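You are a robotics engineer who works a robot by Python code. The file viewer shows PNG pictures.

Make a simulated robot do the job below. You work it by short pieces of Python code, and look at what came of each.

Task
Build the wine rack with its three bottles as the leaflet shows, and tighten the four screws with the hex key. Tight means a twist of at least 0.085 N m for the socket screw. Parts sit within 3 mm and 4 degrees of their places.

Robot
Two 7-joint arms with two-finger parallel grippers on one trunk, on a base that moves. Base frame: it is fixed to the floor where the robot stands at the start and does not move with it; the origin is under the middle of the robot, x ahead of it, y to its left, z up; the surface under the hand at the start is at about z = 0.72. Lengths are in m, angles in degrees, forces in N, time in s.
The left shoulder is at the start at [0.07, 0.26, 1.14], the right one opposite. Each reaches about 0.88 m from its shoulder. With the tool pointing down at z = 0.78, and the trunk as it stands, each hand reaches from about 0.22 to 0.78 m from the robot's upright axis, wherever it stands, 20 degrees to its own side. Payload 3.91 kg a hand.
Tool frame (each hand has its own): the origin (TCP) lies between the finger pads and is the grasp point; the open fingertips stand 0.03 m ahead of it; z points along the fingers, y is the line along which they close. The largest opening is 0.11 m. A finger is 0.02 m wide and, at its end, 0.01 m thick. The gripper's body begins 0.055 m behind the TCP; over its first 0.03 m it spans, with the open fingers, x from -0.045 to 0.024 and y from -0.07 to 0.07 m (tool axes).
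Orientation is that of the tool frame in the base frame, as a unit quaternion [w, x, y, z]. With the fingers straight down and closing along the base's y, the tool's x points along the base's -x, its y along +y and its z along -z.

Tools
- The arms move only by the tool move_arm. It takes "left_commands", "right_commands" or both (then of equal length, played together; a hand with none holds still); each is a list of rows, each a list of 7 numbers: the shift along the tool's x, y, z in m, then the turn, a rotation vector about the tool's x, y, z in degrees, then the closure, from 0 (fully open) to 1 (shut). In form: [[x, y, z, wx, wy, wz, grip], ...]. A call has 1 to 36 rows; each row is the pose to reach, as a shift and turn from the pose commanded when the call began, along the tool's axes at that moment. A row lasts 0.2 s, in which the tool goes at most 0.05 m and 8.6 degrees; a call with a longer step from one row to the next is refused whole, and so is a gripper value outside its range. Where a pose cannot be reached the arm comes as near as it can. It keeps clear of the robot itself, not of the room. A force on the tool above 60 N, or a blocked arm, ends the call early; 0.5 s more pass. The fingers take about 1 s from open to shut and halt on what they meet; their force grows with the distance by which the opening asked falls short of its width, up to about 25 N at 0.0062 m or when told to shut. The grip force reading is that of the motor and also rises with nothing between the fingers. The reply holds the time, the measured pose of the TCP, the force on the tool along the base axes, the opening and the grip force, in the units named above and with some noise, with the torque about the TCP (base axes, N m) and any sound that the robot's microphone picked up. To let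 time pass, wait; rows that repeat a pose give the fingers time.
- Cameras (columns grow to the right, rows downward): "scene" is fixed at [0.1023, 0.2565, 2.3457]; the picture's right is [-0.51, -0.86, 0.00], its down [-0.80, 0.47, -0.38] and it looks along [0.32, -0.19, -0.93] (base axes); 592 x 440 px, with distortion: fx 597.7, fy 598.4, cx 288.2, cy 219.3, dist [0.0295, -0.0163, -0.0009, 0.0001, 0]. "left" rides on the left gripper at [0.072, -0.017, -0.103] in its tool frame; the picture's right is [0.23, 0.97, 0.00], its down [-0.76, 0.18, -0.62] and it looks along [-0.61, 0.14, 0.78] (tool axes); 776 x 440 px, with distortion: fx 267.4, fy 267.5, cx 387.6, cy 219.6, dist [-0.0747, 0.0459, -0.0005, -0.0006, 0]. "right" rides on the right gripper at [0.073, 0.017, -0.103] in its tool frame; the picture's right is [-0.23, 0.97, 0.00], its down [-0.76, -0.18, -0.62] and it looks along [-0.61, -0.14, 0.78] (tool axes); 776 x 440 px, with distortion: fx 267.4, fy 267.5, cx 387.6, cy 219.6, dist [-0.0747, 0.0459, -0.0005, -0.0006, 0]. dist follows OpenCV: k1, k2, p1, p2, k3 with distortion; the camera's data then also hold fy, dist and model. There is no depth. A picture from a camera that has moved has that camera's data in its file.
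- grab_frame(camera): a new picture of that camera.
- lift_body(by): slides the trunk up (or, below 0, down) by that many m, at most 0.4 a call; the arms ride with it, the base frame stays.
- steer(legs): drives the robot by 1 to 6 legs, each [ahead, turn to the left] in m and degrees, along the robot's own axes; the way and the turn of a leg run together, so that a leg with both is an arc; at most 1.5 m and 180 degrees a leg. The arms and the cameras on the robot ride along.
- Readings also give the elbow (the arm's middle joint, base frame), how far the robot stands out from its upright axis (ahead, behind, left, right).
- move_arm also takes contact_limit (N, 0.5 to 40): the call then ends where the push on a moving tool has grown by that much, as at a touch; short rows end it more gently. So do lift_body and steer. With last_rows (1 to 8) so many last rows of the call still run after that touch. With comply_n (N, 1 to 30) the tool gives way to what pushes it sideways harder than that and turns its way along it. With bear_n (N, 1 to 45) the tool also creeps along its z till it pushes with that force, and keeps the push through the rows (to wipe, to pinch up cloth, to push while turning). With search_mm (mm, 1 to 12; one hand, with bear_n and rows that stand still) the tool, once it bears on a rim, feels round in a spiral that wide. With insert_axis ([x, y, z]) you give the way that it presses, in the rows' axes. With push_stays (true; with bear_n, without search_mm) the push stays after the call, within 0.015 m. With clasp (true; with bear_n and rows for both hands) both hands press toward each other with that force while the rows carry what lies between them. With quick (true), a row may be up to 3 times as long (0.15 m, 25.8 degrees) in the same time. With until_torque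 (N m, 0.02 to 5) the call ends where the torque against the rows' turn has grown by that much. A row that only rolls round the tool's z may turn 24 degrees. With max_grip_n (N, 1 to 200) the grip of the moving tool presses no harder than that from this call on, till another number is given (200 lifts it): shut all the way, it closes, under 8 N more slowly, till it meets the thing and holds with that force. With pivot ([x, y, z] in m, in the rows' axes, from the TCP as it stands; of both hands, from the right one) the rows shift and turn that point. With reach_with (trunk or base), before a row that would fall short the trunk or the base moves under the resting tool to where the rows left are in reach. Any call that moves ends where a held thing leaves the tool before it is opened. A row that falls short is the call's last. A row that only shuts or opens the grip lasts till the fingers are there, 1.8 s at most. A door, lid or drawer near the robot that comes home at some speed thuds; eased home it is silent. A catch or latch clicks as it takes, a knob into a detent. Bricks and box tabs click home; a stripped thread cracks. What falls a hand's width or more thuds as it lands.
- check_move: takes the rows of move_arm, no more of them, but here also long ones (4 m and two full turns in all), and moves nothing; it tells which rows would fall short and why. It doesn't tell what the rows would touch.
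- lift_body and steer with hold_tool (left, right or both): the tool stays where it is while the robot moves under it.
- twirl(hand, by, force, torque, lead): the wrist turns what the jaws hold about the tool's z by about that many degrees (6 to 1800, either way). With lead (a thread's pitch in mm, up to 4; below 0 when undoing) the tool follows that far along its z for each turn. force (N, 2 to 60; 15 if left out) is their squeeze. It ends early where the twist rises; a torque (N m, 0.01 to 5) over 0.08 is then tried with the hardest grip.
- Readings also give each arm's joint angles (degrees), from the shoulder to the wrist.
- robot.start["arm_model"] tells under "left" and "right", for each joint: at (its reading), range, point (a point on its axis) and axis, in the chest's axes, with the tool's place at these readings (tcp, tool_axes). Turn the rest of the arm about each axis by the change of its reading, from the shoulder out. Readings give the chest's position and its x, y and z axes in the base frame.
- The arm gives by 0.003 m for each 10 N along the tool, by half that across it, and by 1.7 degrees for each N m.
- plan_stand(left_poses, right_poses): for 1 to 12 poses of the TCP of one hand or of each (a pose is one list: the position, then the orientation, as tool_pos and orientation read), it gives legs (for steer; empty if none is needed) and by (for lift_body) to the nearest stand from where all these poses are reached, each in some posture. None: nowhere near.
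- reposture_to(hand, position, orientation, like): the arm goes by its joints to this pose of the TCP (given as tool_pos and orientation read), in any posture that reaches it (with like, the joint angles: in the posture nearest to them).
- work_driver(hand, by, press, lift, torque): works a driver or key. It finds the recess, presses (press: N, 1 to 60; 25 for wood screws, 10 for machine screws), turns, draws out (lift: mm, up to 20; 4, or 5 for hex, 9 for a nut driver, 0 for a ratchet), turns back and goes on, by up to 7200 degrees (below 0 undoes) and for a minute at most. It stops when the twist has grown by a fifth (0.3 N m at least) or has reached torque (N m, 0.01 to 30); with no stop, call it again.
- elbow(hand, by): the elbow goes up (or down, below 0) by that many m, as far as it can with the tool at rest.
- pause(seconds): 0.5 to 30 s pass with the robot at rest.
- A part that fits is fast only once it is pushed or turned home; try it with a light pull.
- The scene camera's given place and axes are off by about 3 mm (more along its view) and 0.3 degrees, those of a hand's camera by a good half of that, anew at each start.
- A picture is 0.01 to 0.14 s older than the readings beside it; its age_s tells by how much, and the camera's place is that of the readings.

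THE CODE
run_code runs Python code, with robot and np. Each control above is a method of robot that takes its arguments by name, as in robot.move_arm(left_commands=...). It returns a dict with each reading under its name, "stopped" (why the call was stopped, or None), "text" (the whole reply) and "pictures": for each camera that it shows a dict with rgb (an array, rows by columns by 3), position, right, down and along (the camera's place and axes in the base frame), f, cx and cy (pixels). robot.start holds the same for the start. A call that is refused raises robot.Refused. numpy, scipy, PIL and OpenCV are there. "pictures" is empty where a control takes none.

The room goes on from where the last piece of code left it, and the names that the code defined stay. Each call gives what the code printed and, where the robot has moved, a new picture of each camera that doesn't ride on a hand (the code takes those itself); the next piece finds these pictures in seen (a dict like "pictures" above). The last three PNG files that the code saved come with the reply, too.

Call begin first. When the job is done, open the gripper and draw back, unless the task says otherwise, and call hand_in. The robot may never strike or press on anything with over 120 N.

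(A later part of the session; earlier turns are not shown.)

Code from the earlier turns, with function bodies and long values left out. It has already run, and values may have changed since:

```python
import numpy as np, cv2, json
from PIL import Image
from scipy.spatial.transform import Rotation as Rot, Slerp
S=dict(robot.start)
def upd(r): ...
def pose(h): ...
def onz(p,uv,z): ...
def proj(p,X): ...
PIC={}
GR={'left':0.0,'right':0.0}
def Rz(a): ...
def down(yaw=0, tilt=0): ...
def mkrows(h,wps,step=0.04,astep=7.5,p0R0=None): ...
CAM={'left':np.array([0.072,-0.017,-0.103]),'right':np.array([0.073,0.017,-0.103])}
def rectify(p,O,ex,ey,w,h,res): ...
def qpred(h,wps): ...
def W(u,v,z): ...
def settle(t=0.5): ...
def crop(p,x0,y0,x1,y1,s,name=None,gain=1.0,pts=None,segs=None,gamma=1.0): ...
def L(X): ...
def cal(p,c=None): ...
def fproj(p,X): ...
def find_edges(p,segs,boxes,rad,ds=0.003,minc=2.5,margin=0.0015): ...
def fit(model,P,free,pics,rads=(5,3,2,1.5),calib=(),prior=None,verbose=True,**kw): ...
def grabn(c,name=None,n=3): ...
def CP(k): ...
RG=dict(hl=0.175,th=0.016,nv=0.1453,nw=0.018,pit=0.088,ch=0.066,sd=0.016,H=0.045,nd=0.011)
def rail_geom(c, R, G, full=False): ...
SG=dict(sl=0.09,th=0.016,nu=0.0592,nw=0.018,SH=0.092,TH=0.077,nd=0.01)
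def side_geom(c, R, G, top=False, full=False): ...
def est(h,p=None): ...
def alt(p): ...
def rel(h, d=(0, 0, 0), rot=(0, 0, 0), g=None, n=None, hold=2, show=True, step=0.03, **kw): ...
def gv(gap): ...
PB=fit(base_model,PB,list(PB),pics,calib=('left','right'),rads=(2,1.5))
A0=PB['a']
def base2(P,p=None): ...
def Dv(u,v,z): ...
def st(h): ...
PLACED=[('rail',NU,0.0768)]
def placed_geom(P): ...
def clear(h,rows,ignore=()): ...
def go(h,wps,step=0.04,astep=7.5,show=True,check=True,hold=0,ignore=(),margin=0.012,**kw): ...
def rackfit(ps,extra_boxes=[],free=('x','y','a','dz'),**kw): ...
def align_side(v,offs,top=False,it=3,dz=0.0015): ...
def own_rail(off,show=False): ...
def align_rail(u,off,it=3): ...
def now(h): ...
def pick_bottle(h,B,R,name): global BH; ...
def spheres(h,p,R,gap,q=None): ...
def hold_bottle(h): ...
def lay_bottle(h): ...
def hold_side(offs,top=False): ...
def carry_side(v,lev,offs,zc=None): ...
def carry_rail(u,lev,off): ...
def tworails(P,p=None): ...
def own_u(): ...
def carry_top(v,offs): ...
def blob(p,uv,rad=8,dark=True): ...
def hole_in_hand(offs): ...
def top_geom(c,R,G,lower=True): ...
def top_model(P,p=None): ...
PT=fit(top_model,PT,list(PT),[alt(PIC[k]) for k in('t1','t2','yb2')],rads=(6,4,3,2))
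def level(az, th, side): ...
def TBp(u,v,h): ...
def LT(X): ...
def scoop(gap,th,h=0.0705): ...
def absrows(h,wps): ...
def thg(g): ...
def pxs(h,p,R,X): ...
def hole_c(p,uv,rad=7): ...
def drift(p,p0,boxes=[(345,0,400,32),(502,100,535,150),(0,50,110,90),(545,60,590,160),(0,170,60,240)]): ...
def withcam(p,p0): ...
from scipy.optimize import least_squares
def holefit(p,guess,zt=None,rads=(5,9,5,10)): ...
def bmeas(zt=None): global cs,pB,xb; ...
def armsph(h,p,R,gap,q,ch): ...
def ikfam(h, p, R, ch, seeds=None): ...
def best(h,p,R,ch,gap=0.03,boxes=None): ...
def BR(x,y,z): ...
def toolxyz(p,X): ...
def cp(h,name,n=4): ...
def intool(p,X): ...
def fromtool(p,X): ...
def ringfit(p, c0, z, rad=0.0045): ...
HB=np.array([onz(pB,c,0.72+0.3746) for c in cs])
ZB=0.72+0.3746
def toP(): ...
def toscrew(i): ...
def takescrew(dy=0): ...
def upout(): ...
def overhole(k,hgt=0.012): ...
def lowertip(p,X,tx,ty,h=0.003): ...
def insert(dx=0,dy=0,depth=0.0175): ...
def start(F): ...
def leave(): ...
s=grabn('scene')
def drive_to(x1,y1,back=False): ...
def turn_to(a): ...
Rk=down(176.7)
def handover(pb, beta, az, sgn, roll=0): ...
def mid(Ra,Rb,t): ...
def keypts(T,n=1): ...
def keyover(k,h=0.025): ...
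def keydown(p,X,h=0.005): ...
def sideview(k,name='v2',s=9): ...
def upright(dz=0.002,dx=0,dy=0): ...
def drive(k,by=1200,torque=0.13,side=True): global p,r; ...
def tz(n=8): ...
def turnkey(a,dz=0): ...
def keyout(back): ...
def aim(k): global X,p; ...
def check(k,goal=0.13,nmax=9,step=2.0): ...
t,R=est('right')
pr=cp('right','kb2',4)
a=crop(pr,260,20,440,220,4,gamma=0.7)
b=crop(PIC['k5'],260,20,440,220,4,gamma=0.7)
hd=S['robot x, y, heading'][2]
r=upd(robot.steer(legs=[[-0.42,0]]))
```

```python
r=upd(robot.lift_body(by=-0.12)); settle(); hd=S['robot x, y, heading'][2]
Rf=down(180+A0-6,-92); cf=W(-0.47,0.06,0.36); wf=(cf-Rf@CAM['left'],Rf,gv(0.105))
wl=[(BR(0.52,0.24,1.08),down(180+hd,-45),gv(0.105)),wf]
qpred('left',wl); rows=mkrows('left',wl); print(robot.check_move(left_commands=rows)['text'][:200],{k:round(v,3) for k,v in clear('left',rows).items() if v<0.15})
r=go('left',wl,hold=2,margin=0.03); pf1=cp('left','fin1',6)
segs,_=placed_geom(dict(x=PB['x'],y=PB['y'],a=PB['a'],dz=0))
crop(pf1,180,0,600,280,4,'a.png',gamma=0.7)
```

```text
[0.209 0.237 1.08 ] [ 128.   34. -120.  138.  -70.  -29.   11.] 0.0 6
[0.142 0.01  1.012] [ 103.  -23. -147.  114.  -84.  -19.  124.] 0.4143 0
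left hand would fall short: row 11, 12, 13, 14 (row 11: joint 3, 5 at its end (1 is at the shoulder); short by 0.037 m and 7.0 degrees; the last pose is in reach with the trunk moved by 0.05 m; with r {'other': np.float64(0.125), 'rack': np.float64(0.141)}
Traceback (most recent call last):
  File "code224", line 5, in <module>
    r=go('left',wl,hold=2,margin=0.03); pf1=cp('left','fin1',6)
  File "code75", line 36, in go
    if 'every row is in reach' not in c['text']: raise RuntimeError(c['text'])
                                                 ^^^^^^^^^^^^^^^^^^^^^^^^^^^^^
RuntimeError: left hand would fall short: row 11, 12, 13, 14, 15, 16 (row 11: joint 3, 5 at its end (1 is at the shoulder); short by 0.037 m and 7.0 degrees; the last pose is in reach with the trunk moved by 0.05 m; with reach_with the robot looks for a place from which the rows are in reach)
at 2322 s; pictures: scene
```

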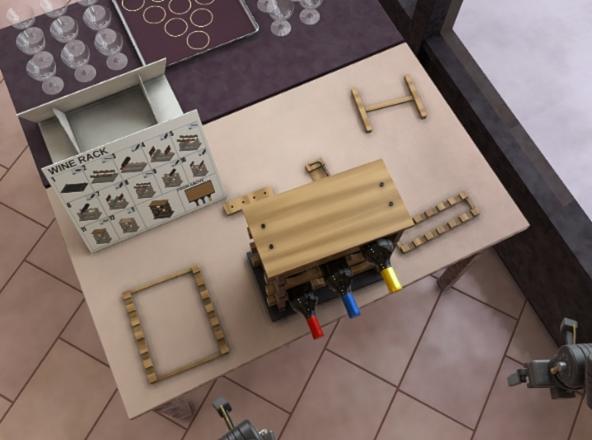

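```python
cands={'A':(W(-0.36,0.10,0.50),down(180+A0-12,-74)),'B':(W(-0.36,0.28,0.44),down(180+A0-32,-82)),'C':(W(-0.42,0.15,0.40),down(180+A0-22,-88))}
ok=[]
for k,(c,R) in cands.items():
    w=(c-R@CAM['left'],R,gv(0.105)); rows=mkrows('left',[w]); tx=robot.check_move(left_commands=rows)['text']; cl={k:round(v,3) for k,v in clear('left',rows).items() if v<0.15}; print(k,np.round(w[0],3),tx[:100],cl)
    if 'every row' in tx: ok.append(k)
FIN={}
for k in ok:
    c,R=cands[k]
    try: go('left',[(c-R@CAM['left'],R,gv(0.105))],hold=2,margin=0.04); FIN[k]=cp('left','fin'+k,6); crop(FIN[k],150,0,620,280,3,'f%s.png'%k,gamma=0.7)
    except RuntimeError as e: print(k,str(e)[:150])
```

```text
A [0.228 0.031 1.122] every row is in reach {'rack': np.float64(0.109)}
B [0.247 0.18  1.074] every row is in reach {}
C [0.186 0.068 1.044] left hand would fall short: row 10, 11, 12 (row 10: joint 3, 4 at its end (1 is at the shoulder); sh {'other': np.float64(0.127)}
left p [0.2276 0.0291 1.1208] z [ 0.894 -0.353 -0.276] x [ 0.257 -0.1    0.961] F [0.7, 0.4, 0.0] T [-0.01, -0.01, 0.01] gap 0.1048 gf 0.2 q [ 128   -8 -130  121  -74  -52   41] 
B left hand would fall short: row 2, 3, 4 (row 2: the arm can't take that pose from this posture; short by 0.006 m and 1.0 degrees; another posture of t
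at 2326 s; pictures: scene, fA.png
```

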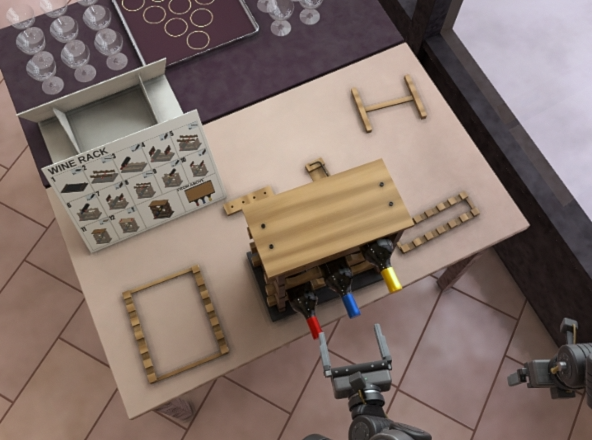

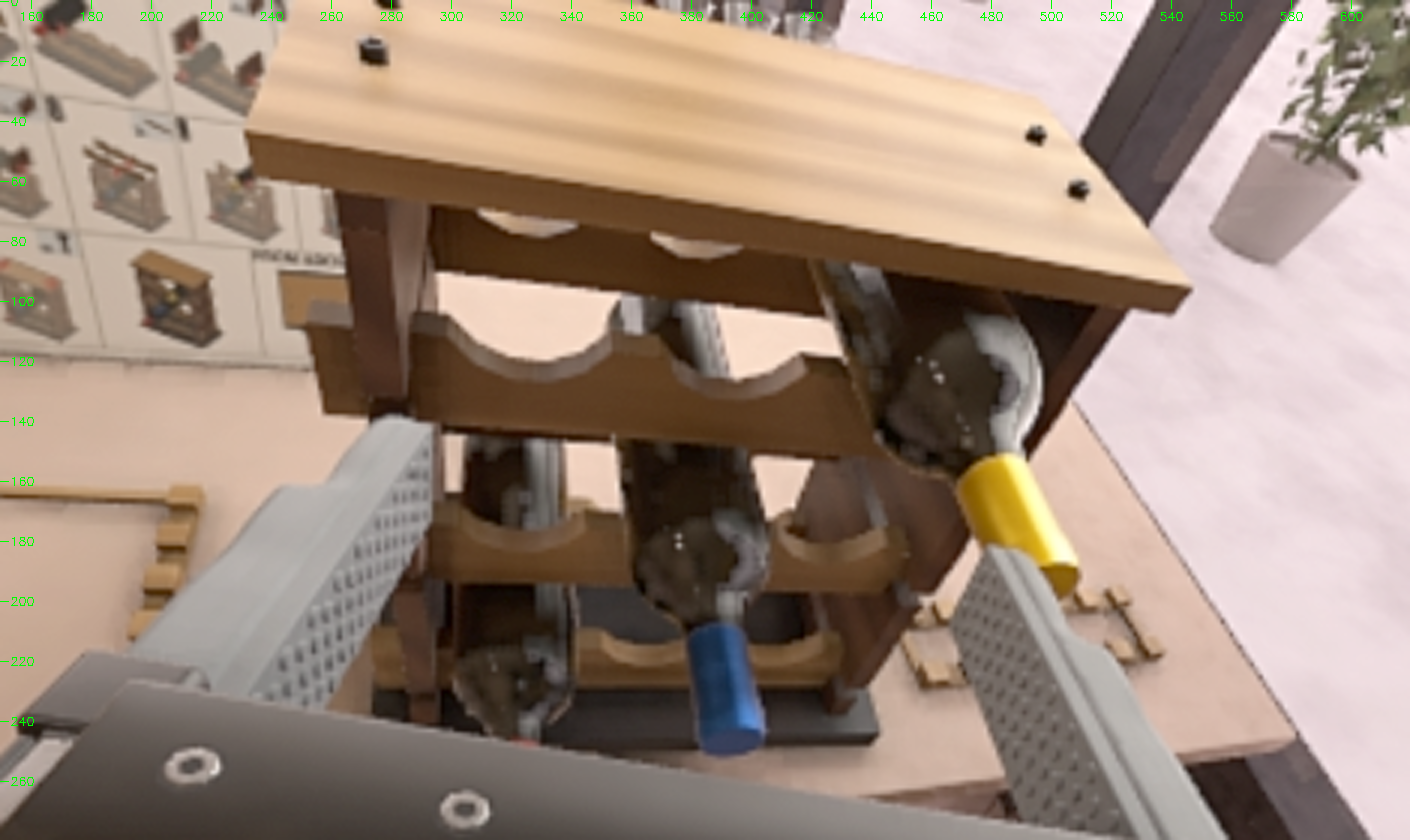

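```python
r=upd(robot.steer(legs=[[-0.14,0]])); settle(); FIN['A2']=cp('left','finA2',6)
t,R=pose('left'); hd=S['robot x, y, heading'][2]
r=go('left',[(BR(0.6,0.3,1.12),down(180+hd,-55))],hold=0)
r=upd(robot.steer(legs=[[0,40],[0.42,0],[0,-55]])); settle(); print(r['stopped'],S['robot x, y, heading'],pose('left')[0],pose('right')[0],now('left'),now('right'))
```

```text
left p [0.1712 0.3137 1.1189] z [ 0.791 -0.207 -0.575] x [ 0.557 -0.145  0.818] F [0.1, 0.1, 0.2] T [0.01, 0.0, 0.01] gap 0.1048 gf 0.0 q [ 128   46 -123  123  -55  -34  -20] 
None [-0.1064, 0.3485, -29.4] [0.5696 0.3208 1.1173] [ 0.1131 -0.1215  1.1072] {} {}
at 2338 s; pictures: scene
```

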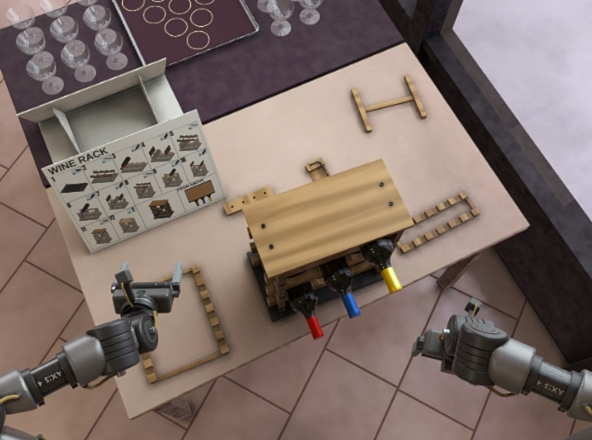

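```python
for c,R in [(W(-0.02,0.52,0.46),down(180+A0-80,-78)),(W(-0.08,0.52,0.46),down(180+A0-68,-76))]:
    try:
        go('left',[(c-R@CAM['left'],R,gv(0.105))],hold=2,margin=0.04); FIN['S']=cp('left','finS',6); break
    except RuntimeError as e: print(str(e)[:200])
def boxsegs(c,R,lo,hi):
    import itertools
    V={k:c+R@np.array([(lo,hi)[k[0]][0],(lo,hi)[k[1]][1],(lo,hi)[k[2]][2]]) for k in itertools.product((0,1),repeat=3)}
    return [(V[a],V[b]) for a in V for b in V if a<b and sum(x!=y for x,y in zip(a,b))==1]
crop(FIN['S'],180,0,600,280,3,'a.png',gamma=0.7); crop(FIN['A2'],200,0,560,240,4,'b.png',gamma=0.7)
```

```text
left p [0.5474 0.3475 1.0907] z [ 0.008 -0.978 -0.209] x [ 0.005 -0.209  0.978] F [-0.5, 0.1, 0.0] T [-0.04, 0.0, 0.0] gap 0.1048 gf 0.0 q [ 106   72 -123  106    5   27  -96] 
at 2341 s; pictures: scene, a.png, b.png
```

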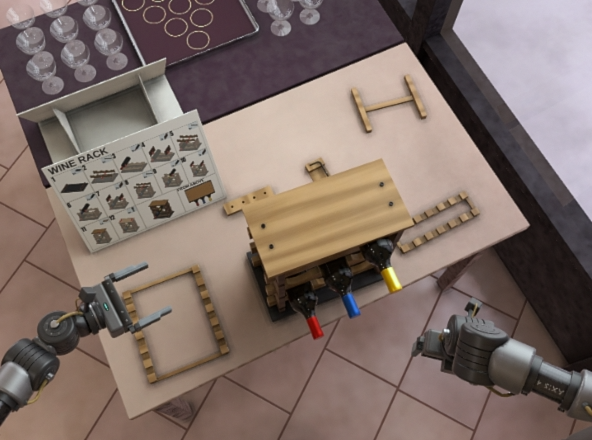

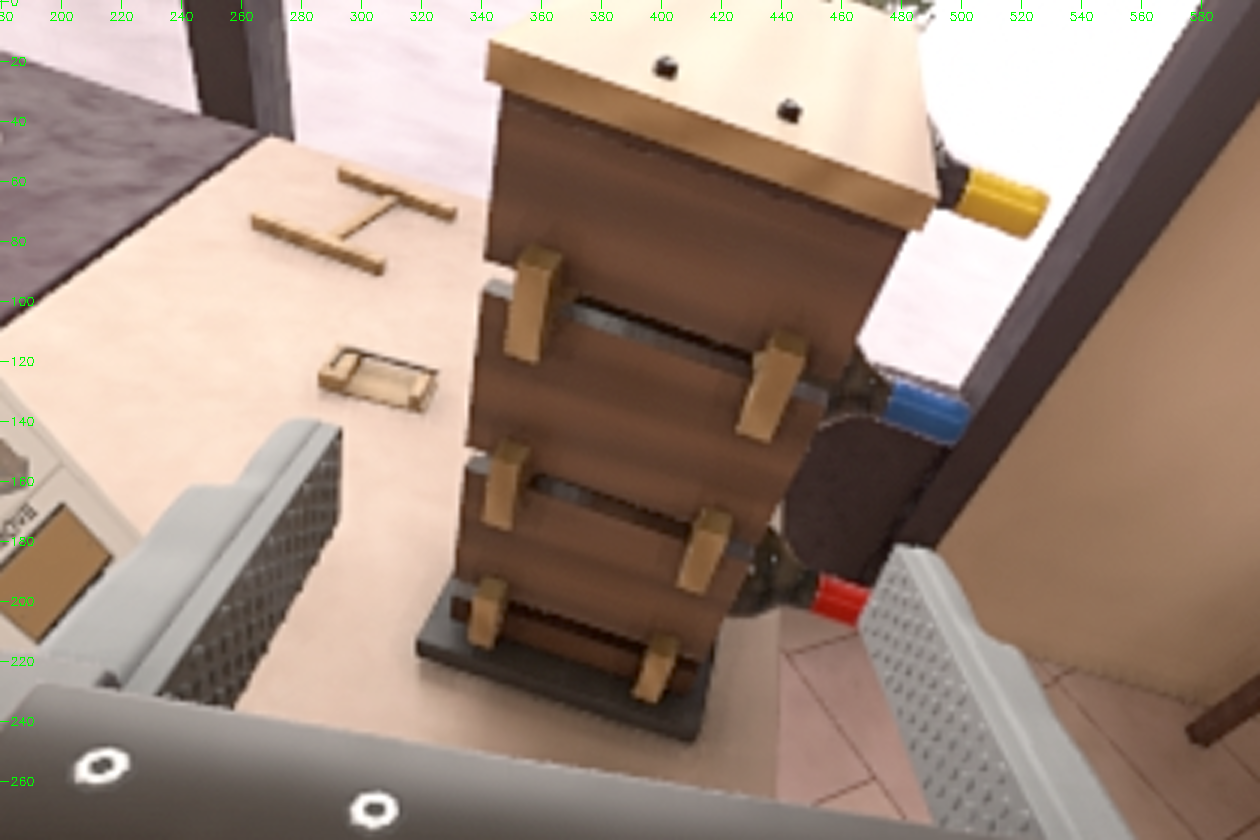

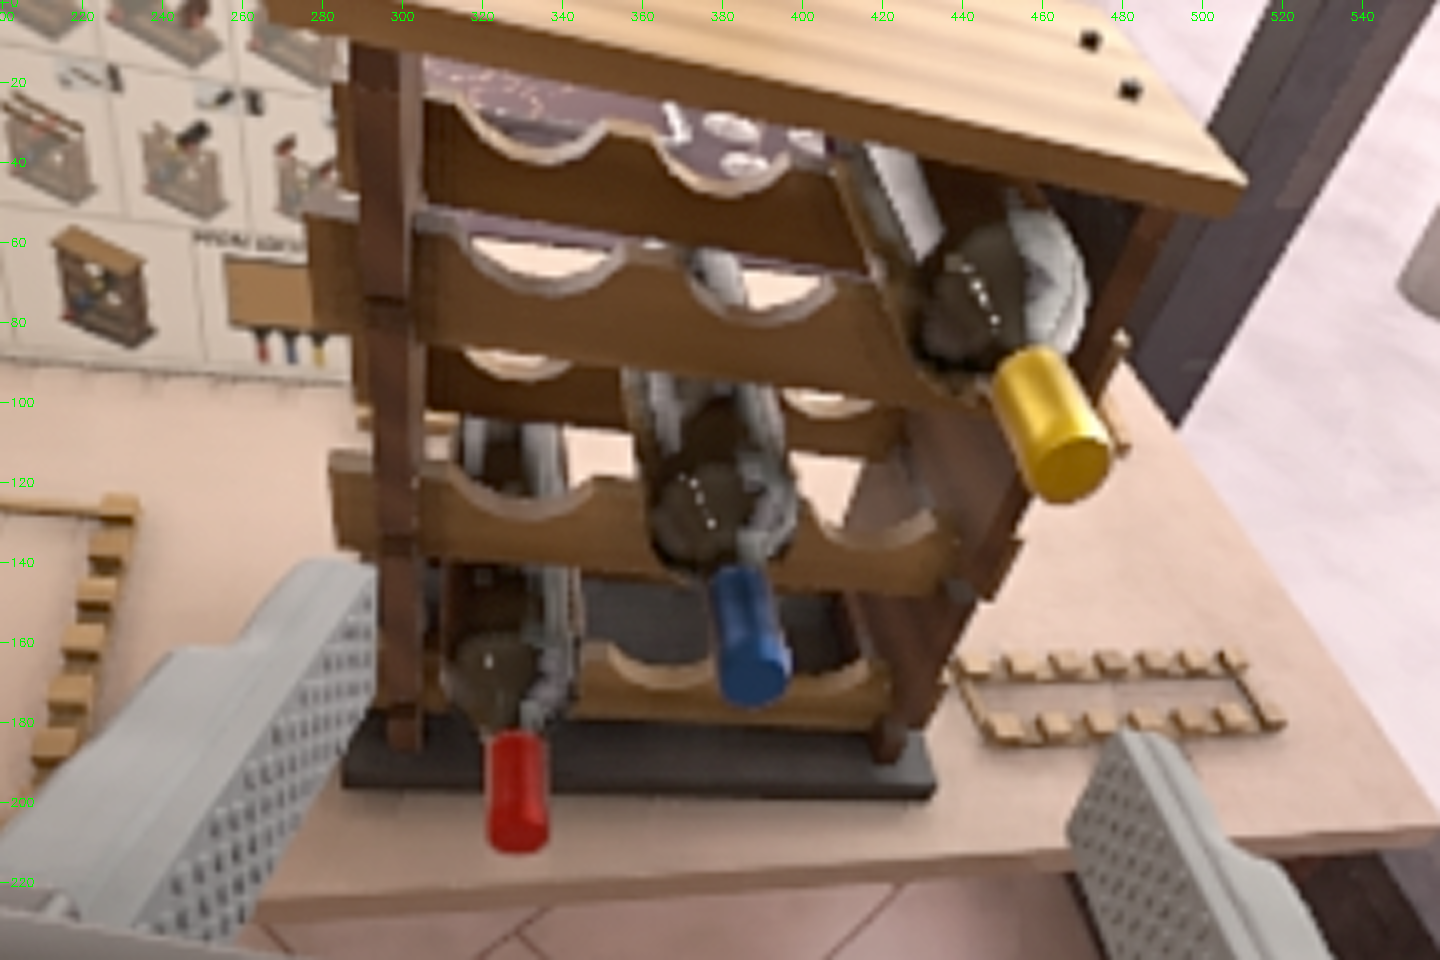

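```python
TG=dict(PT); TG['tt']=0.014
def part(item,du=0,dv=0,da=0,dz=0):
    k,a,z=item; R=Rz(A0+da)
    if k=='rail': return rail_geom(W(a+du,dv,z+dz),R,RG,full=True)
    if k=='side': return side_geom(W(du,a+dv,z+dz),R,SG,full=True)
    if k=='tside': return side_geom(W(du,a+dv,z+dz),R,SG,top=True,full=True)
    if k=='top': return top_geom(W(du,dv,z+dz),R,TG)
    if k=='base': c=W(du,dv,0); return base2(dict(x=c[0],y=c[1],a=A0+da,dz=dz))
items=[('base',0,0)]+[i for i in PLACED if i[0]!='bottle']+[('top',0,0.375)]
allb=placed_geom(dict(x=PB['x'],y=PB['y'],a=PB['a'],dz=0))[1]+part(items[-1])[1]
pics=[alt(PIC[n]) for n in ('finA','finA2','finS')]
groups={'base':[items[0]],'rails1':items[1:3],'sides1':items[7:9],'rails2':items[3:5],'sides2':items[9:11],'rails3':items[5:7],'tsides':items[11:13],'top':[items[13]]}
for g,its in groups.items():
    own=[b for it in its for b in part(it)[1]]
    oth=[b for b in allb if not any(np.allclose(b[0],o[0]) and np.allclose(b[2],o[2]) for o in own)]
    def m(P,p):
        s=[];b=[]
        for it in its:
            s_,b_=part(it,P['du'],P['dv'],P['da'],P['dz']); s+=s_; b+=b_
        return s,b+oth
    P=fit(m,dict(du=0,dv=0,da=0,dz=0),['du','dv','da','dz'],pics,rads=(3,2,1.5),verbose=False)
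    print(g,np.round([P['du']*1000,P['dv']*1000,P['dz']*1000],1),round(P['da'],2))
im=[]
for n,box in (('finA2',(260,0,530,220)),('finS',(290,0,560,250))):
    p=CP(n); sg=[s for it in items for s in part(it)[0] if it[0] in('base','top')]
    caps=[W(-0.199,a,z) for k,a,z in PLACED if k=='bottle']
    crop(p,*box,4,'o_%s.png'%n,gamma=0.7,segs=sg,pts=proj(p,caps))
```

```text
base [-1.6 -0.1  0.4] -1.19
rails1 [ 1.5  1.8 -0.6] -0.0
sides1 [1.2 0.5 1. ] -0.22
rails2 [ 1.6 -0.  -0.6] -0.06
sides2 [ 1.3 -0.6  0.6] -0.3
rails3 [ 0.6 -1.3 -0.1] -0.49
tsides [ 1.9 -1.5  0. ] -0.21
top [ 0.7 -2.6  0.1] -0.67
at 2341 s; pictures: o_finA2.png, o_finS.png
```

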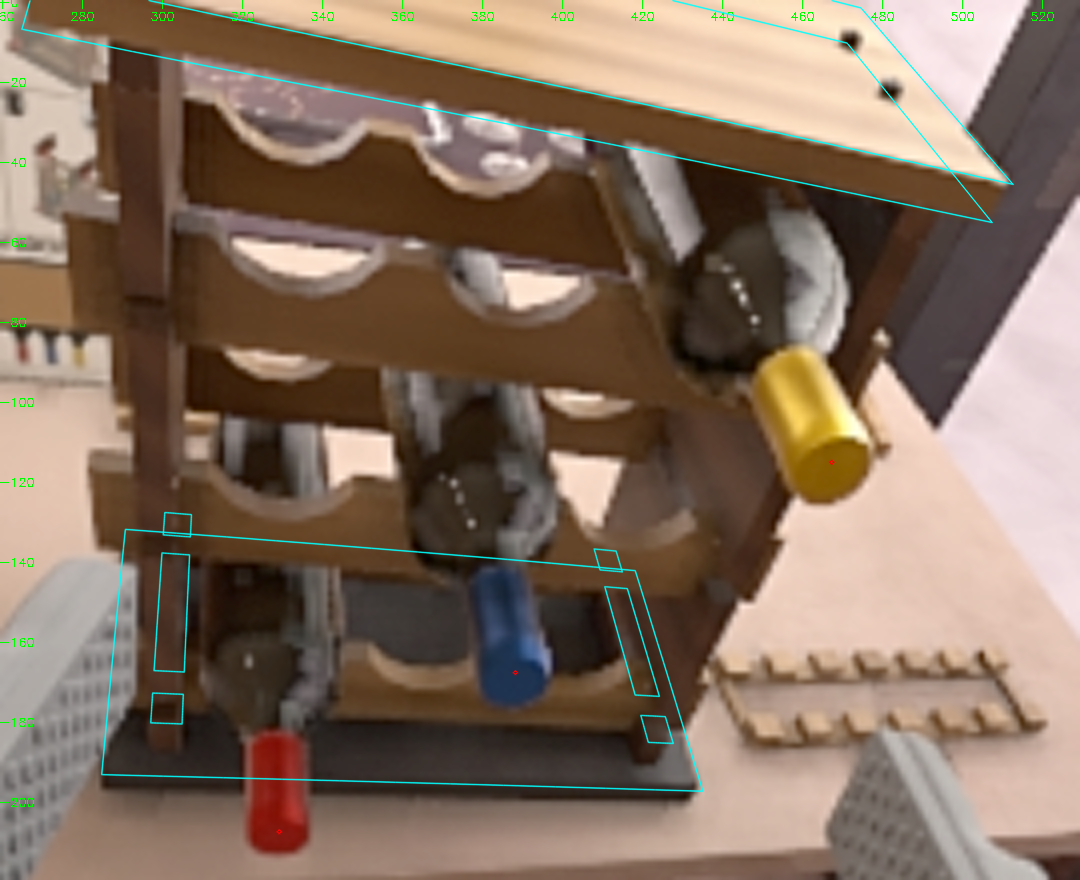

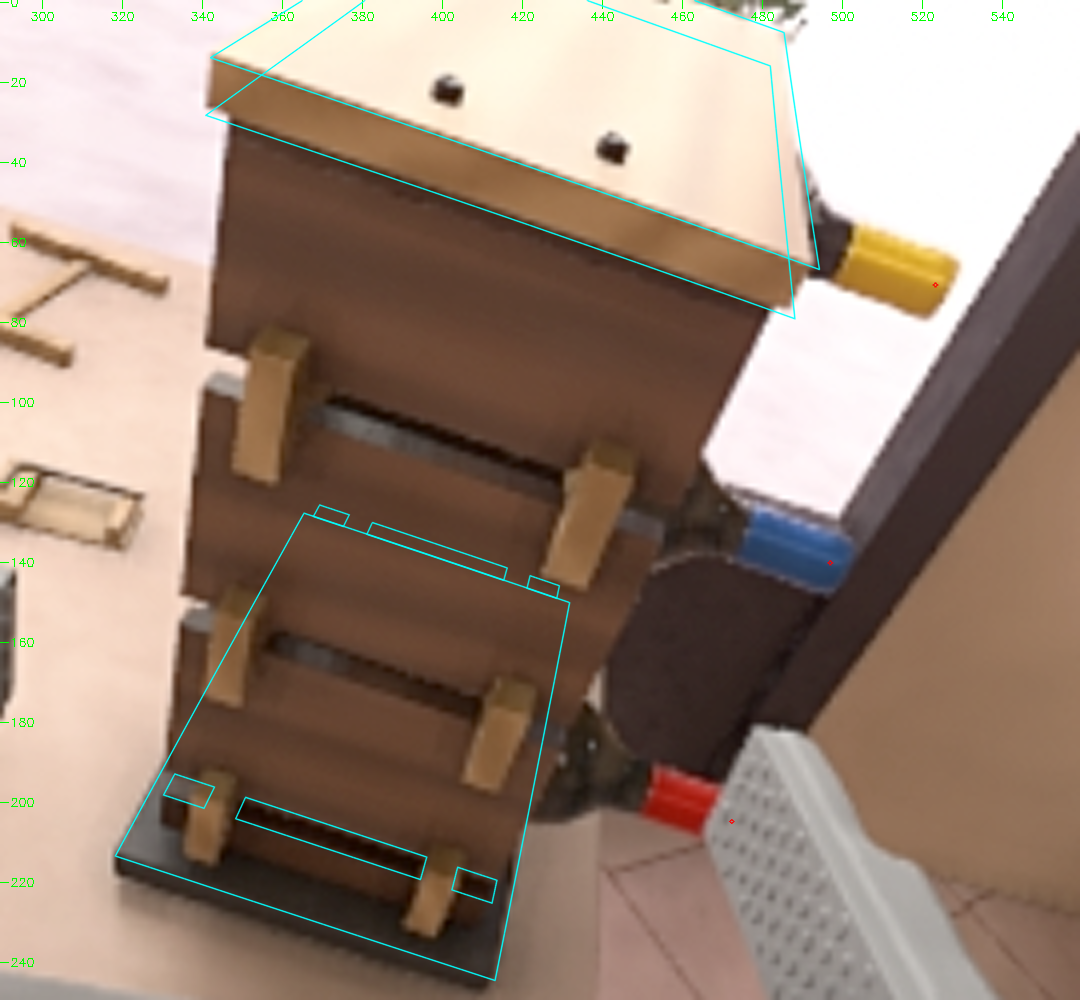

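```python
def joint(pics,groups,fixed=('rails1',),sp=0.004,sr=0.012,free=('du','dv','da'),rads=(3,2,1.5),excl=None):
    names=list(groups); G={g:dict(du=0,dv=0,da=0,dz=0) for g in names}; C=[np.zeros(6) for p in pics]
    keys=[(g,k) for g in names if g not in fixed for k in free]
    def geom(G):
        s=[];b=[];own=[]
        for g in names:
            for it in groups[g]:
                s_,b_=part(it,**G[g]); s+=s_; b+=b_; own+=[g]*len(s_)
        return s,b+[x for k,a,z in PLACED if k=='bottle' for x in [(W(0,a,z),Rz(A0),(-0.13,-0.04,-0.04),(0.1,0.04,0.04)),(W(0,a,z),Rz(A0),(-0.205,-0.02,-0.02),(0.1,0.02,0.02))]],own
    def cam(p,c):  # correction applied before the fixed calibration
        return cal(p,c)
    for rad in rads:
        s,b,own=geom(G); obs=[find_edges(cam(p,c),s,b,rad) for p,c in zip(pics,C)]
        def res(x,split=False):
            Q={g:dict(G[g]) for g in names}
            for (g,k),v in zip(keys,x): Q[g][k]=v
            sg=np.array(geom(Q)[0]); rr=[]
            for j,(p,o) in enumerate(zip(pics,obs)):
                c=x[len(keys)+6*j:len(keys)+6*j+6]; i=o[:,0].astype(int); X=sg[i,0]+o[:,1:2]*(sg[i,1]-sg[i,0])
                uv,_=fproj(cal(cam(p,c)),X); rr.append(((uv-o[:,2:4])*o[:,4:6]).sum(1)*(1 if split else o[:,6]))
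            if split: return rr
            rr.append(x[len(keys):]/np.tile([sp]*3+[sr]*3,len(pics))*0.3); rr.append(np.array([v/(0.5 if k=='da' else 0.004)*0.3 for (g,k),v in zip(keys,x)]))
            return np.concatenate(rr)
        x0=np.r_[[G[g][k] for g,k in keys],np.concatenate(C)]
        r=least_squares(res,x0,loss='cauchy',f_scale=0.4,x_scale='jac',max_nfev=15)
        for (g,k),v in zip(keys,r.x): G[g][k]=float(v)
        C=[r.x[len(keys)+6*j:len(keys)+6*j+6] for j in range(len(pics))]
    print('n',[len(o) for o in obs],'med',[round(float(np.median(np.abs(x))),2) for x in res(r.x,True)])
    for g in names: print(' ',g,np.round([G[g]['du']*1000,G[g]['dv']*1000,G[g]['dz']*1000],1),round(G[g]['da'],2),[int(sum(own[int(i)]==g for i in o[:,0])) for o in obs])
    for c in C: print('  cam',np.round(c[:3]*1000,1),np.round(np.degrees(c[3:]),2))
    return G,C
G,C=joint(pics,groups)
```

```text
n [1373, 1792, 1260] med [0.29, 0.33, 0.27]
  base [-0.  -1.8  0. ] 0.17 [45, 164, 170]
  rails1 [0 0 0] 0 [122, 176, 118]
  sides1 [ 0.1 -1.8  0. ] -0.33 [163, 189, 208]
  rails2 [ 0.8 -1.4  0. ] 0.04 [207, 317, 117]
  sides2 [ 0.7 -2.   0. ] -0.35 [48, 151, 208]
  rails3 [ 1.1 -2.   0. ] -0.16 [328, 444, 116]
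  tsides [ 1.9 -2.2  0. ] -0.64 [92, 103, 89]
  top [ 3.2 -2.3  0. ] -0.0 [368, 248, 234]
  cam [-2.6 -2.6 -1.4] [-0.36  0.5  -0.11]
  cam [-1.7 -2.  -1.4] [-0.26  0.4  -0.11]
  cam [-1.  -3.4  1.5] [-0.38  0.25 -0.11]
at 2341 s; pictures: none, as the robot has not moved
```

```python
for side,az in (('L',A0-90+22),('R',A0-90-22)):
    R=level(az,0,side); c=W(0,0.50,0.2); w=(c-R@CAM['left'],R,gv(0.105))
    t,R0_=pose('left'); wl=[(0.5*(t+w[0])+[0,0.02,0],mid(R0_,R,0.5)),w]; rows=mkrows('left',wl)
    tx=robot.check_move(left_commands=rows)['text']; cl={k:round(v,3) for k,v in clear('left',rows).items() if v<0.15}; print(side,np.round(w[0],3),tx[:120],cl)
    if 'every row' in tx:
        go('left',wl,hold=2,margin=0.04); ps_=cp('left','finS2',8); break
im=crop(ps_,150,0,630,260,3,gamma=0.7); Image.fromarray(np.ascontiguousarray(np.rot90(im,1 if side=='L' else -1))).save('a.png')
```

```text
L [0.533 0.295 0.937] every row is in reach {'table': np.float64(0.137)}
left p [0.5333 0.2943 0.9371] z [ 0.214 -0.977  0.003] x [0.977 0.214 0.005] F [-0.4, 0.4, 1.3] T [0.0, 0.01, -0.02] gap 0.1048 gf 0.0 q [  65   59 -112   99   37   12  -19]
at 2346 s; pictures: scene, a.png
```

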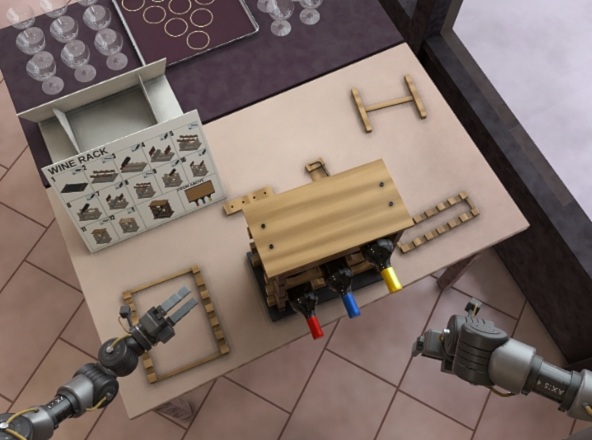

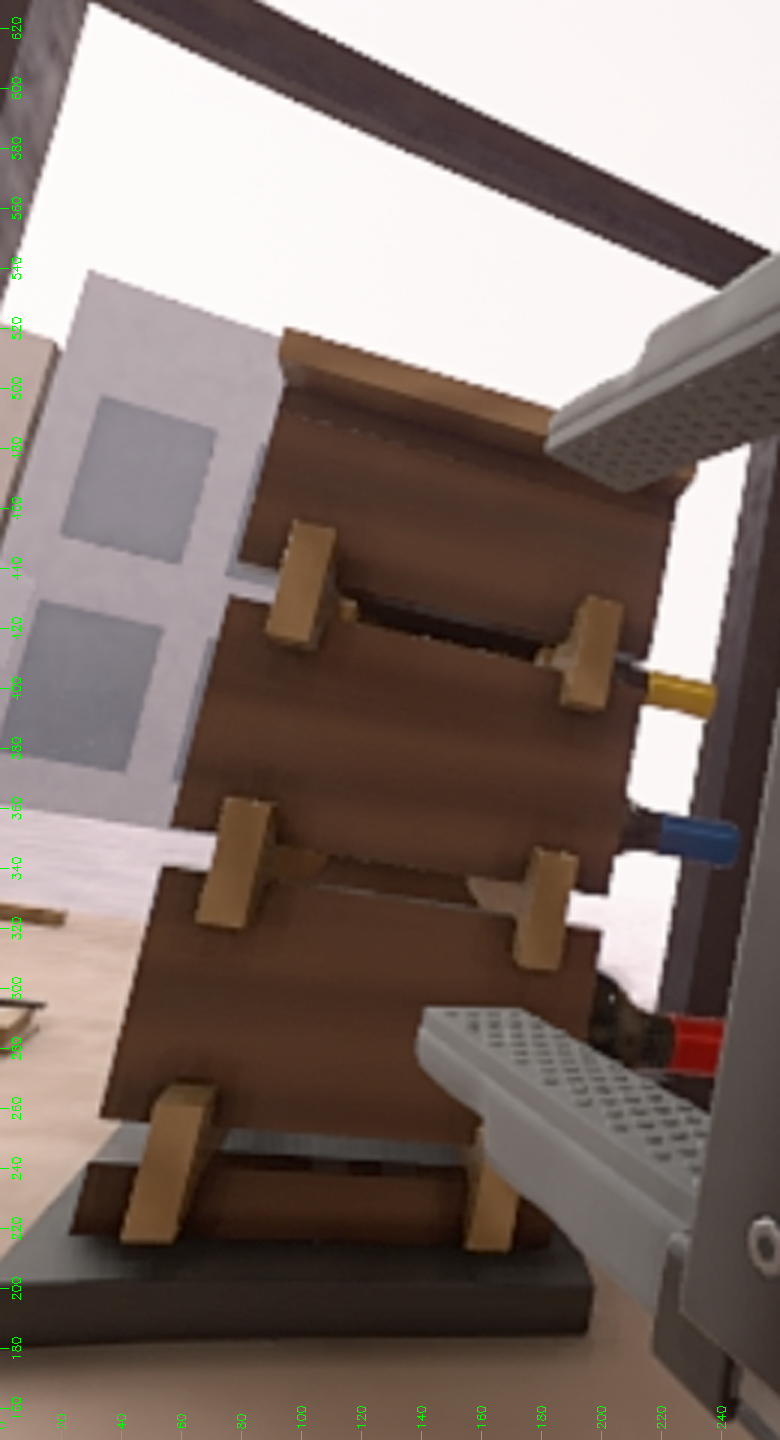

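```python
G,C=joint([alt(PIC['finS2'])],groups,fixed=('base',),free=('du',))
pS=cal(cal(alt(PIC['finS2']),C[0]))
im=rectify(pS,W(0.12,0.1529,0.39),Dv(-1,0,0),np.array([0,0,-1.]),0.24,0.39,0.0004); im=np.ascontiguousarray(((im/255.)**0.7*255).astype(np.uint8))
for u in (0.09,-0.09): x=int(round((0.12-u)/0.0004)); im[::6,x]=(0,255,0)
Image.fromarray(im).save('a.png')
t,R=pose('left'); r=go('left',[(t-R[:,2]*0.05+[0,0,0.08],R)],hold=0)
r=upd(robot.steer(legs=[[-0.28,0]])); print(r['stopped'],S['robot x, y, heading']); hd=S['robot x, y, heading'][2]
r=go('right',[(BR(0.33,-0.42,1.05),down(165+hd))],hold=0); st('left')
```

```text
n [974] med [0.28]
  base [0 0 0] 0 [103]
  rails1 [0.4 0.  0. ] 0 [66]
  sides1 [0.3 0.  0. ] 0 [146]
  rails2 [1.1 0.  0. ] 0 [161]
  sides2 [0.9 0.  0. ] 0 [147]
  rails3 [1.8 0.  0. ] 0 [125]
  tsides [1.5 0.  0. ] 0 [145]
  top [0.2 0.  0. ] 0 [81]
  cam [-1.8  3.  -1.9] [ 0.25  0.39 -0.01]
left p [0.5231 0.3436 1.0157] z [ 0.215 -0.977  0.   ] x [0.977 0.215 0.004] F [0.4, 0.4, 0.7] T [0.0, -0.02, 0.0] gap 0.1048 gf 0.1 q [  73   72 -109  111   28   12  -18] 
None [-0.3504, 0.487, -29.8]
right p [-0.2744 -0.0416  1.0486] z [-0.004  0.002 -1.   ] x [ 0.711 -0.703 -0.004] F [0.3, -0.3, -1.3] T [0.01, -0.01, -0.01] gap 0.0999 gf 0.0 q [ 148   68 -134  140  -84   22  -10] 
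left p [0.2793 0.4783 1.0164] z [ 0.21  -0.978  0.004] x [0.978 0.21  0.007] F [0.0, -1.0, 0.0] T [0.0, -0.01, 0.02] gap 0.1048 gf 0.1 q [  73   72 -109  111   28   12  -18]
at 2350 s; pictures: scene, a.png
```

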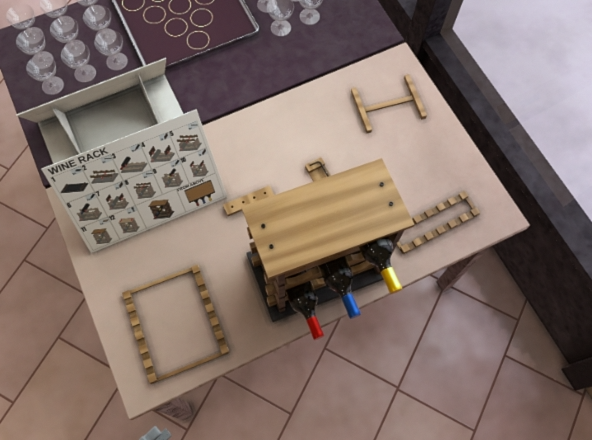

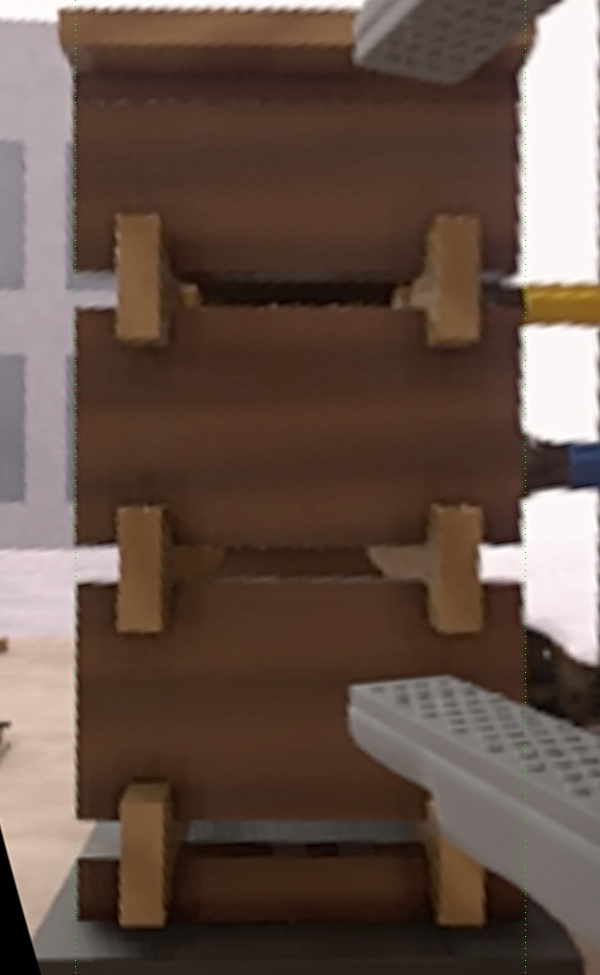

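```python
turn_to(-48); r=upd(robot.lift_body(by=-0.1)); settle(); hd=S['robot x, y, heading'][2]; print(S['chest position'],pose('left')[0],now('left'),now('right'))
opts={'top':(down(180+A0-6,-114),W(-0.54,0,0.2)),'top2':(down(180+A0-25,-112),W(-0.54,0,0.2)),'R':(level(A0-24,0,'R'),W(-0.5,0,0.2)),'R45':(Rot.from_rotvec(level(A0-18,-16,'R')[:,2]*np.radians(-45)).as_matrix()@level(A0-18,-16,'R'),W(-0.54,0,0.2))}
plans={}
for k,(R,c) in opts.items():
    w=(c-R@CAM['left'],R,gv(0.105)); t,R0_=pose('left'); Rm=down(180-45,-90)
    wl=[(BR(0.62,0.22,0.92),Rm),w]; rows=mkrows('left',wl)
    tx=robot.check_move(left_commands=rows)['text']; cl={k:round(v,3) for k,v in clear('left',rows).items() if v<0.15}; print(k,np.round(w[0],3),len(rows),tx[:120],cl,np.round(pxs('left',w[0],R,np.array([W(-0.09,a*0.18,z) for a in(1,-1) for z in(0,0.375)]))).tolist()); plans[k]=wl
```

```text
None [-0.3501, 0.4865, -47.6]
[-0.3502, 0.4875, 1.0978] [0.2451 0.2821 0.916 ] {} {}
top [ 0.081 -0.043  0.896] 21 left hand would fall short: row 15, 16, 17, 18, 19, 20, 21 (row 15: joint 5, 7 at its end (1 is at the shoulder); short  {'rack': np.float64(0.13)} [[198.0, 243.0], [211.0, -31.0], [410.0, 268.0], [464.0, 54.0]]
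top2 [ 0.058 -0.077  0.892] 22 left hand would fall short: row 15, 16, 17, 18, 19, 20, 21, 22 (row 15: joint 5, 7 at its end (1 is at the shoulder); sh {'rack': np.float64(0.122)} [[40.0, 243.0], [-23.0, -178.0], [330.0, 241.0], [368.0, 17.0]]
R [0.131 0.003 0.903] 27 left hand would fall short: row 15, 16, 17, 18, 19, 20, 21, 22, 23, 24, 25, 26, 27 (row 15: joint 5, 7 at its end (1 is  {'rack': np.float64(0.128)} [[456.0, 277.0], [228.0, 241.0], [524.0, 50.0], [248.0, -33.0]]
R45 [ 0.088 -0.012  0.888] 22 left hand would fall short: row 15, 16, 17, 18, 19, 20, 21, 22 (row 15: joint 5, 7 at its end (1 is at the shoulder); sh {'rack': np.float64(0.139)} [[329.0, 293.0], [180.0, 102.0], [498.0, 191.0], [394.0, -36.0]]
at 2355 s; pictures: scene
```

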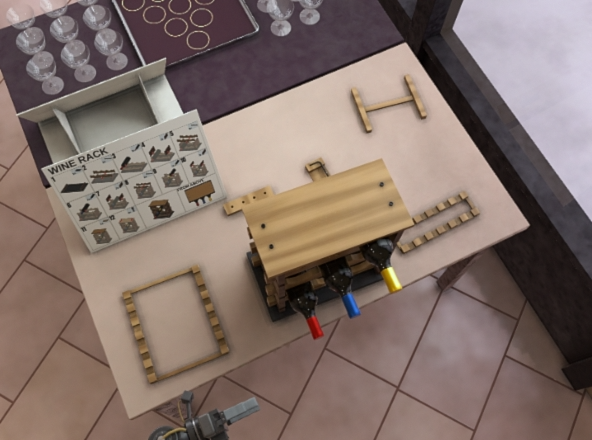

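```python
for az,c in ((A0+10,W(-0.47,0.17,0.2)),(A0+2,W(-0.47,0.22,0.2)),(A0-5,W(-0.47,0.27,0.2))):
    R=level(az,0,'L'); w=(c-R@CAM['left'],R,gv(0.105)); t,R0_=pose('left'); wl=[(np.array([0.2,0.2,0.93]),level(-45,0,'L')),w]; rows=mkrows('left',wl)
    tx=robot.check_move(left_commands=rows)['text']; cl={k:round(v,3) for k,v in clear('left',rows).items() if v<0.15}; print(az,np.round(w[0],3),tx[:120],cl)
    if 'every row' in tx:
        go('left',wl,hold=2,margin=0.04); ps_=cp('left','finF2',8)
        G,C=joint([alt(PIC['finF2'])],groups,fixed=('base',),free=('dv',))
        pF=cal(cal(alt(PIC['finF2']),C[0]))
        im=rectify(pF,W(-0.09,0.2,0.39),Dv(0,-1,0),np.array([0,0,-1.]),0.4,0.39,0.0004); im=np.ascontiguousarray(((im/255.)**0.6*255).astype(np.uint8))
        for v in (0.1529,0.1365,-0.1365,-0.1529): x=int(round((0.2-v)/0.0004)); im[::6,x]=(0,255,0)
        Image.fromarray(im).save('a.png'); break
```

```text
0.5845303289604917 [0.167 0.092 0.937] left hand would fall short: row 12, 13, 14 (row 12: the arm would meet the robot's body; short by 0.016 m and 6.0 degree {'rack': np.float64(0.125)}
-7.415469671039508 [0.164 0.128 0.937] left hand would fall short: row 12, 13 (row 12: the arm would meet the robot's body; short by 0.012 m and 5.0 degrees; t {'rack': np.float64(0.14)}
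-14.415469671039508 [0.161 0.166 0.937] left hand would fall short: row 12 (row 12: the arm would meet the robot's body; short by 0.011 m and 6.0 degrees; the l {}
at 2355 s; pictures: scene
```

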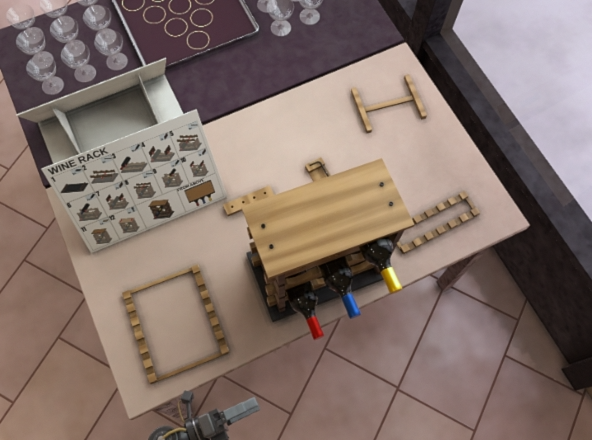

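```python
t,R=pose('left'); r=go('left',[(BR(0.5,0.42,1.0),level(hd-20,25,'L'))],hold=0)
R=level(A0-27,0,'R'); c=W(-0.54,0,0.2); w=(c-R@CAM['right'],R,gv(0.105)); print(np.round(pxs('right',w[0],R,np.array([W(-0.09,a*0.18,z) for a in(1,-1) for z in(0,0.375)]))).tolist())
wr=[(BR(0.42,-0.36,0.93),level(hd+30,90,'R'),gv(0.105)),(BR(0.55,-0.3,0.97),level(hd+30,30,'R')),(BR(0.6,-0.15,0.97),level(hd+28,10,'R')),w]
rows=mkrows('right',wr); print(len(rows),robot.check_move(right_commands=rows)['text'][:150],{k:round(v,3) for k,v in clear('right',rows).items() if v<0.15})
go('right',wr,hold=2,margin=0.04); ps_=cp('right','finF2',8)
G,C=joint([alt(PIC['finF2'])],groups,fixed=('base',),free=('dv',))
pF=cal(cal(alt(PIC['finF2']),C[0]))
im=rectify(pF,W(-0.09,0.2,0.39),Dv(0,-1,0),np.array([0,0,-1.]),0.4,0.39,0.0004); im=np.ascontiguousarray(((im/255.)**0.6*255).astype(np.uint8))
for v in (0.1529,0.1365,-0.1365,-0.1529): x=int(round((0.2-v)/0.0004)); im[::6,x]=(0,255,0)
Image.fromarray(im).save('a.png')
```

```text
left p [0.2988 0.4002 0.9986] z [ 0.343 -0.837 -0.425] x [ 0.925  0.38  -0.002] F [0.4, 0.1, -0.1] T [-0.01, 0.01, -0.01] gap 0.1048 gf 0.0 q [ 95  93 -90 131 -31 -15  11] 
[[556.0, 246.0], [341.0, 279.0], [533.0, 4.0], [288.0, 73.0]]
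23 every row is in reach {}
right p [0.0901 0.0067 0.9393] z [ 0.808 -0.589 -0.001] x [-0.589 -0.808 -0.002] F [0.4, 0.1, 0.0] T [0.0, -0.02, -0.03] gap 0.1048 gf 0.1 q [  73   10 -111   96   72  -65  -52] 
n [1367] med [0.41]
  base [0 0 0] 0 [103]
  rails1 [0.  1.2 0. ] 0 [199]
  sides1 [0.  0.8 0. ] 0 [103]
  rails2 [0.  1.3 0. ] 0 [257]
  sides2 [0.  2.6 0. ] 0 [98]
  rails3 [0.  2.9 0. ] 0 [318]
  tsides [0.  3.1 0. ] 0 [89]
  top [0.  7.8 0. ] 0 [200]
  cam [-6.5  2.7 -0.9] [ 0.02  0.94 -0.35]
at 2363 s; pictures: scene, a.png
```

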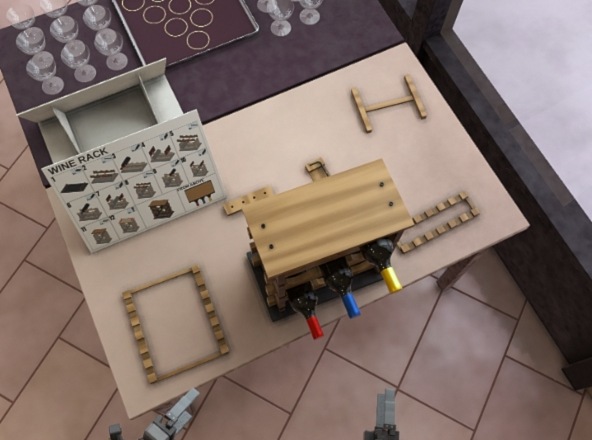

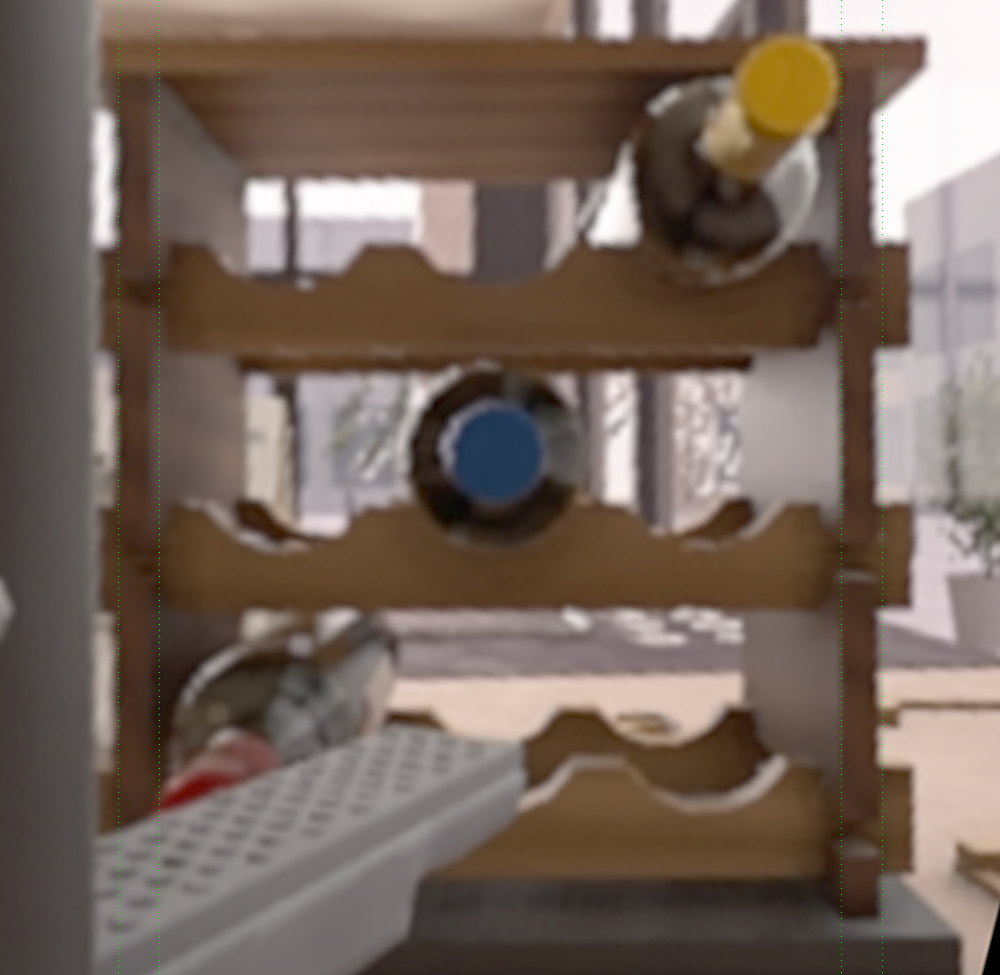

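```python
t,R=pose('right'); r=go('right',[(BR(0.58,-0.17,0.97),level(hd+28,10,'R'),0.0)],hold=0)
r=go('left',[(BR(0.47,0.42,1.0),level(hd-20,30,'L'),0.0)],hold=1)
r=upd(robot.pause(seconds=3)); sF=grabn('scene','s_fin',8); s0=PIC['s_b']
print('drift since before the top: base corner, red cap, blue cap, yellow cap, left comb, right comb, key stand',
      drift(sF,s0,[(262,296,298,328),(305,312,328,342),(340,292,364,320),(380,266,405,296),(118,262,232,386),(430,188,484,236),(302,156,328,168)]))
print('top since the screws were started',drift(sF,s,[(370,155,395,175),(395,205,416,236),(258,255,290,280)]))
print('glasses, leaflet',drift(sF,PIC['s0'],[(10,0,125,95),(255,0,325,40),(40,120,220,250)]))
# top board outline in the fixed camera, against the lower rack in the same picture
sp=alt(sF)
Pt=fit(lambda P,p:top_geom(W(P['du'],P['dv'],0.375),Rz(A0+P['da']),TG,lower=False),dict(du=0,dv=0,da=0),['du','dv','da'],[sp],rads=(3,2,1.5))
hs=[hole_c(cal(sF),u,4)[0] for u in proj(cal(sF),HB+[0,0,0.003])]; print(np.round([L(onz(cal(sF),u,ZB+0.003))*1000 for u in hs],1))
crop(sF,200,130,440,360,4,'a.png',gamma=0.8); print(now('left'),now('right'),S['left_finger_gap'],S['right_finger_gap'])
```

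```text
right p [-0.0809 -0.0549  0.9676] z [ 0.924 -0.34  -0.172] x [-0.345 -0.939  0.003] F [0.0, 0.4, -1.0] T [0.03, -0.02, 0.0] gap 0.1097 gf 0.1 q [  90   50 -114  128   21  -48  -12] 
left p [0.2772 0.4227 0.9988] z [ 0.329 -0.803 -0.497] x [0.925 0.379 0.   ] F [-0.9, 0.1, -0.8] T [-0.03, 0.05, -0.01] gap 0.1098 gf 0.1 q [ 97  96 -86 135 -41 -13  16] 
drift since before the top: base corner, red cap, blue cap, yellow cap, left comb, right comb, key stand [(0.985, -0.13, -0.27), (0.935, 0.17, 0.17), (0.901, 0.26, 0.37), (0.984, 0.86, 0.94), (0.675, 1.15, -0.47), (0.328, 6.19, 14.23), (0.995, 0.02, -0.05)]
top since the screws were started [(0.964, 0.56, -0.12), (0.982, 0.21, -0.02), (0.998, 0.05, -0.77)]
glasses, leaflet [(0.997, -0.01, 0.02), (0.997, -0.02, -0.02), (0.897, -0.01, -0.06)]
n [332] med [0.09]
{'du': (0.0063, 0.0001), 'dv': (0.0006, 0.0002), 'da': (-0.3552, 0.0551)}
[[ -20.5 -145.3  377.6]
 [ -18.6  145.2  377.6]
 [  31.9 -145.8  377.6]
 [  33.6  145.   377.6]]
{} {} 0.1098 0.1097
at 2368 s; pictures: scene, a.png
```

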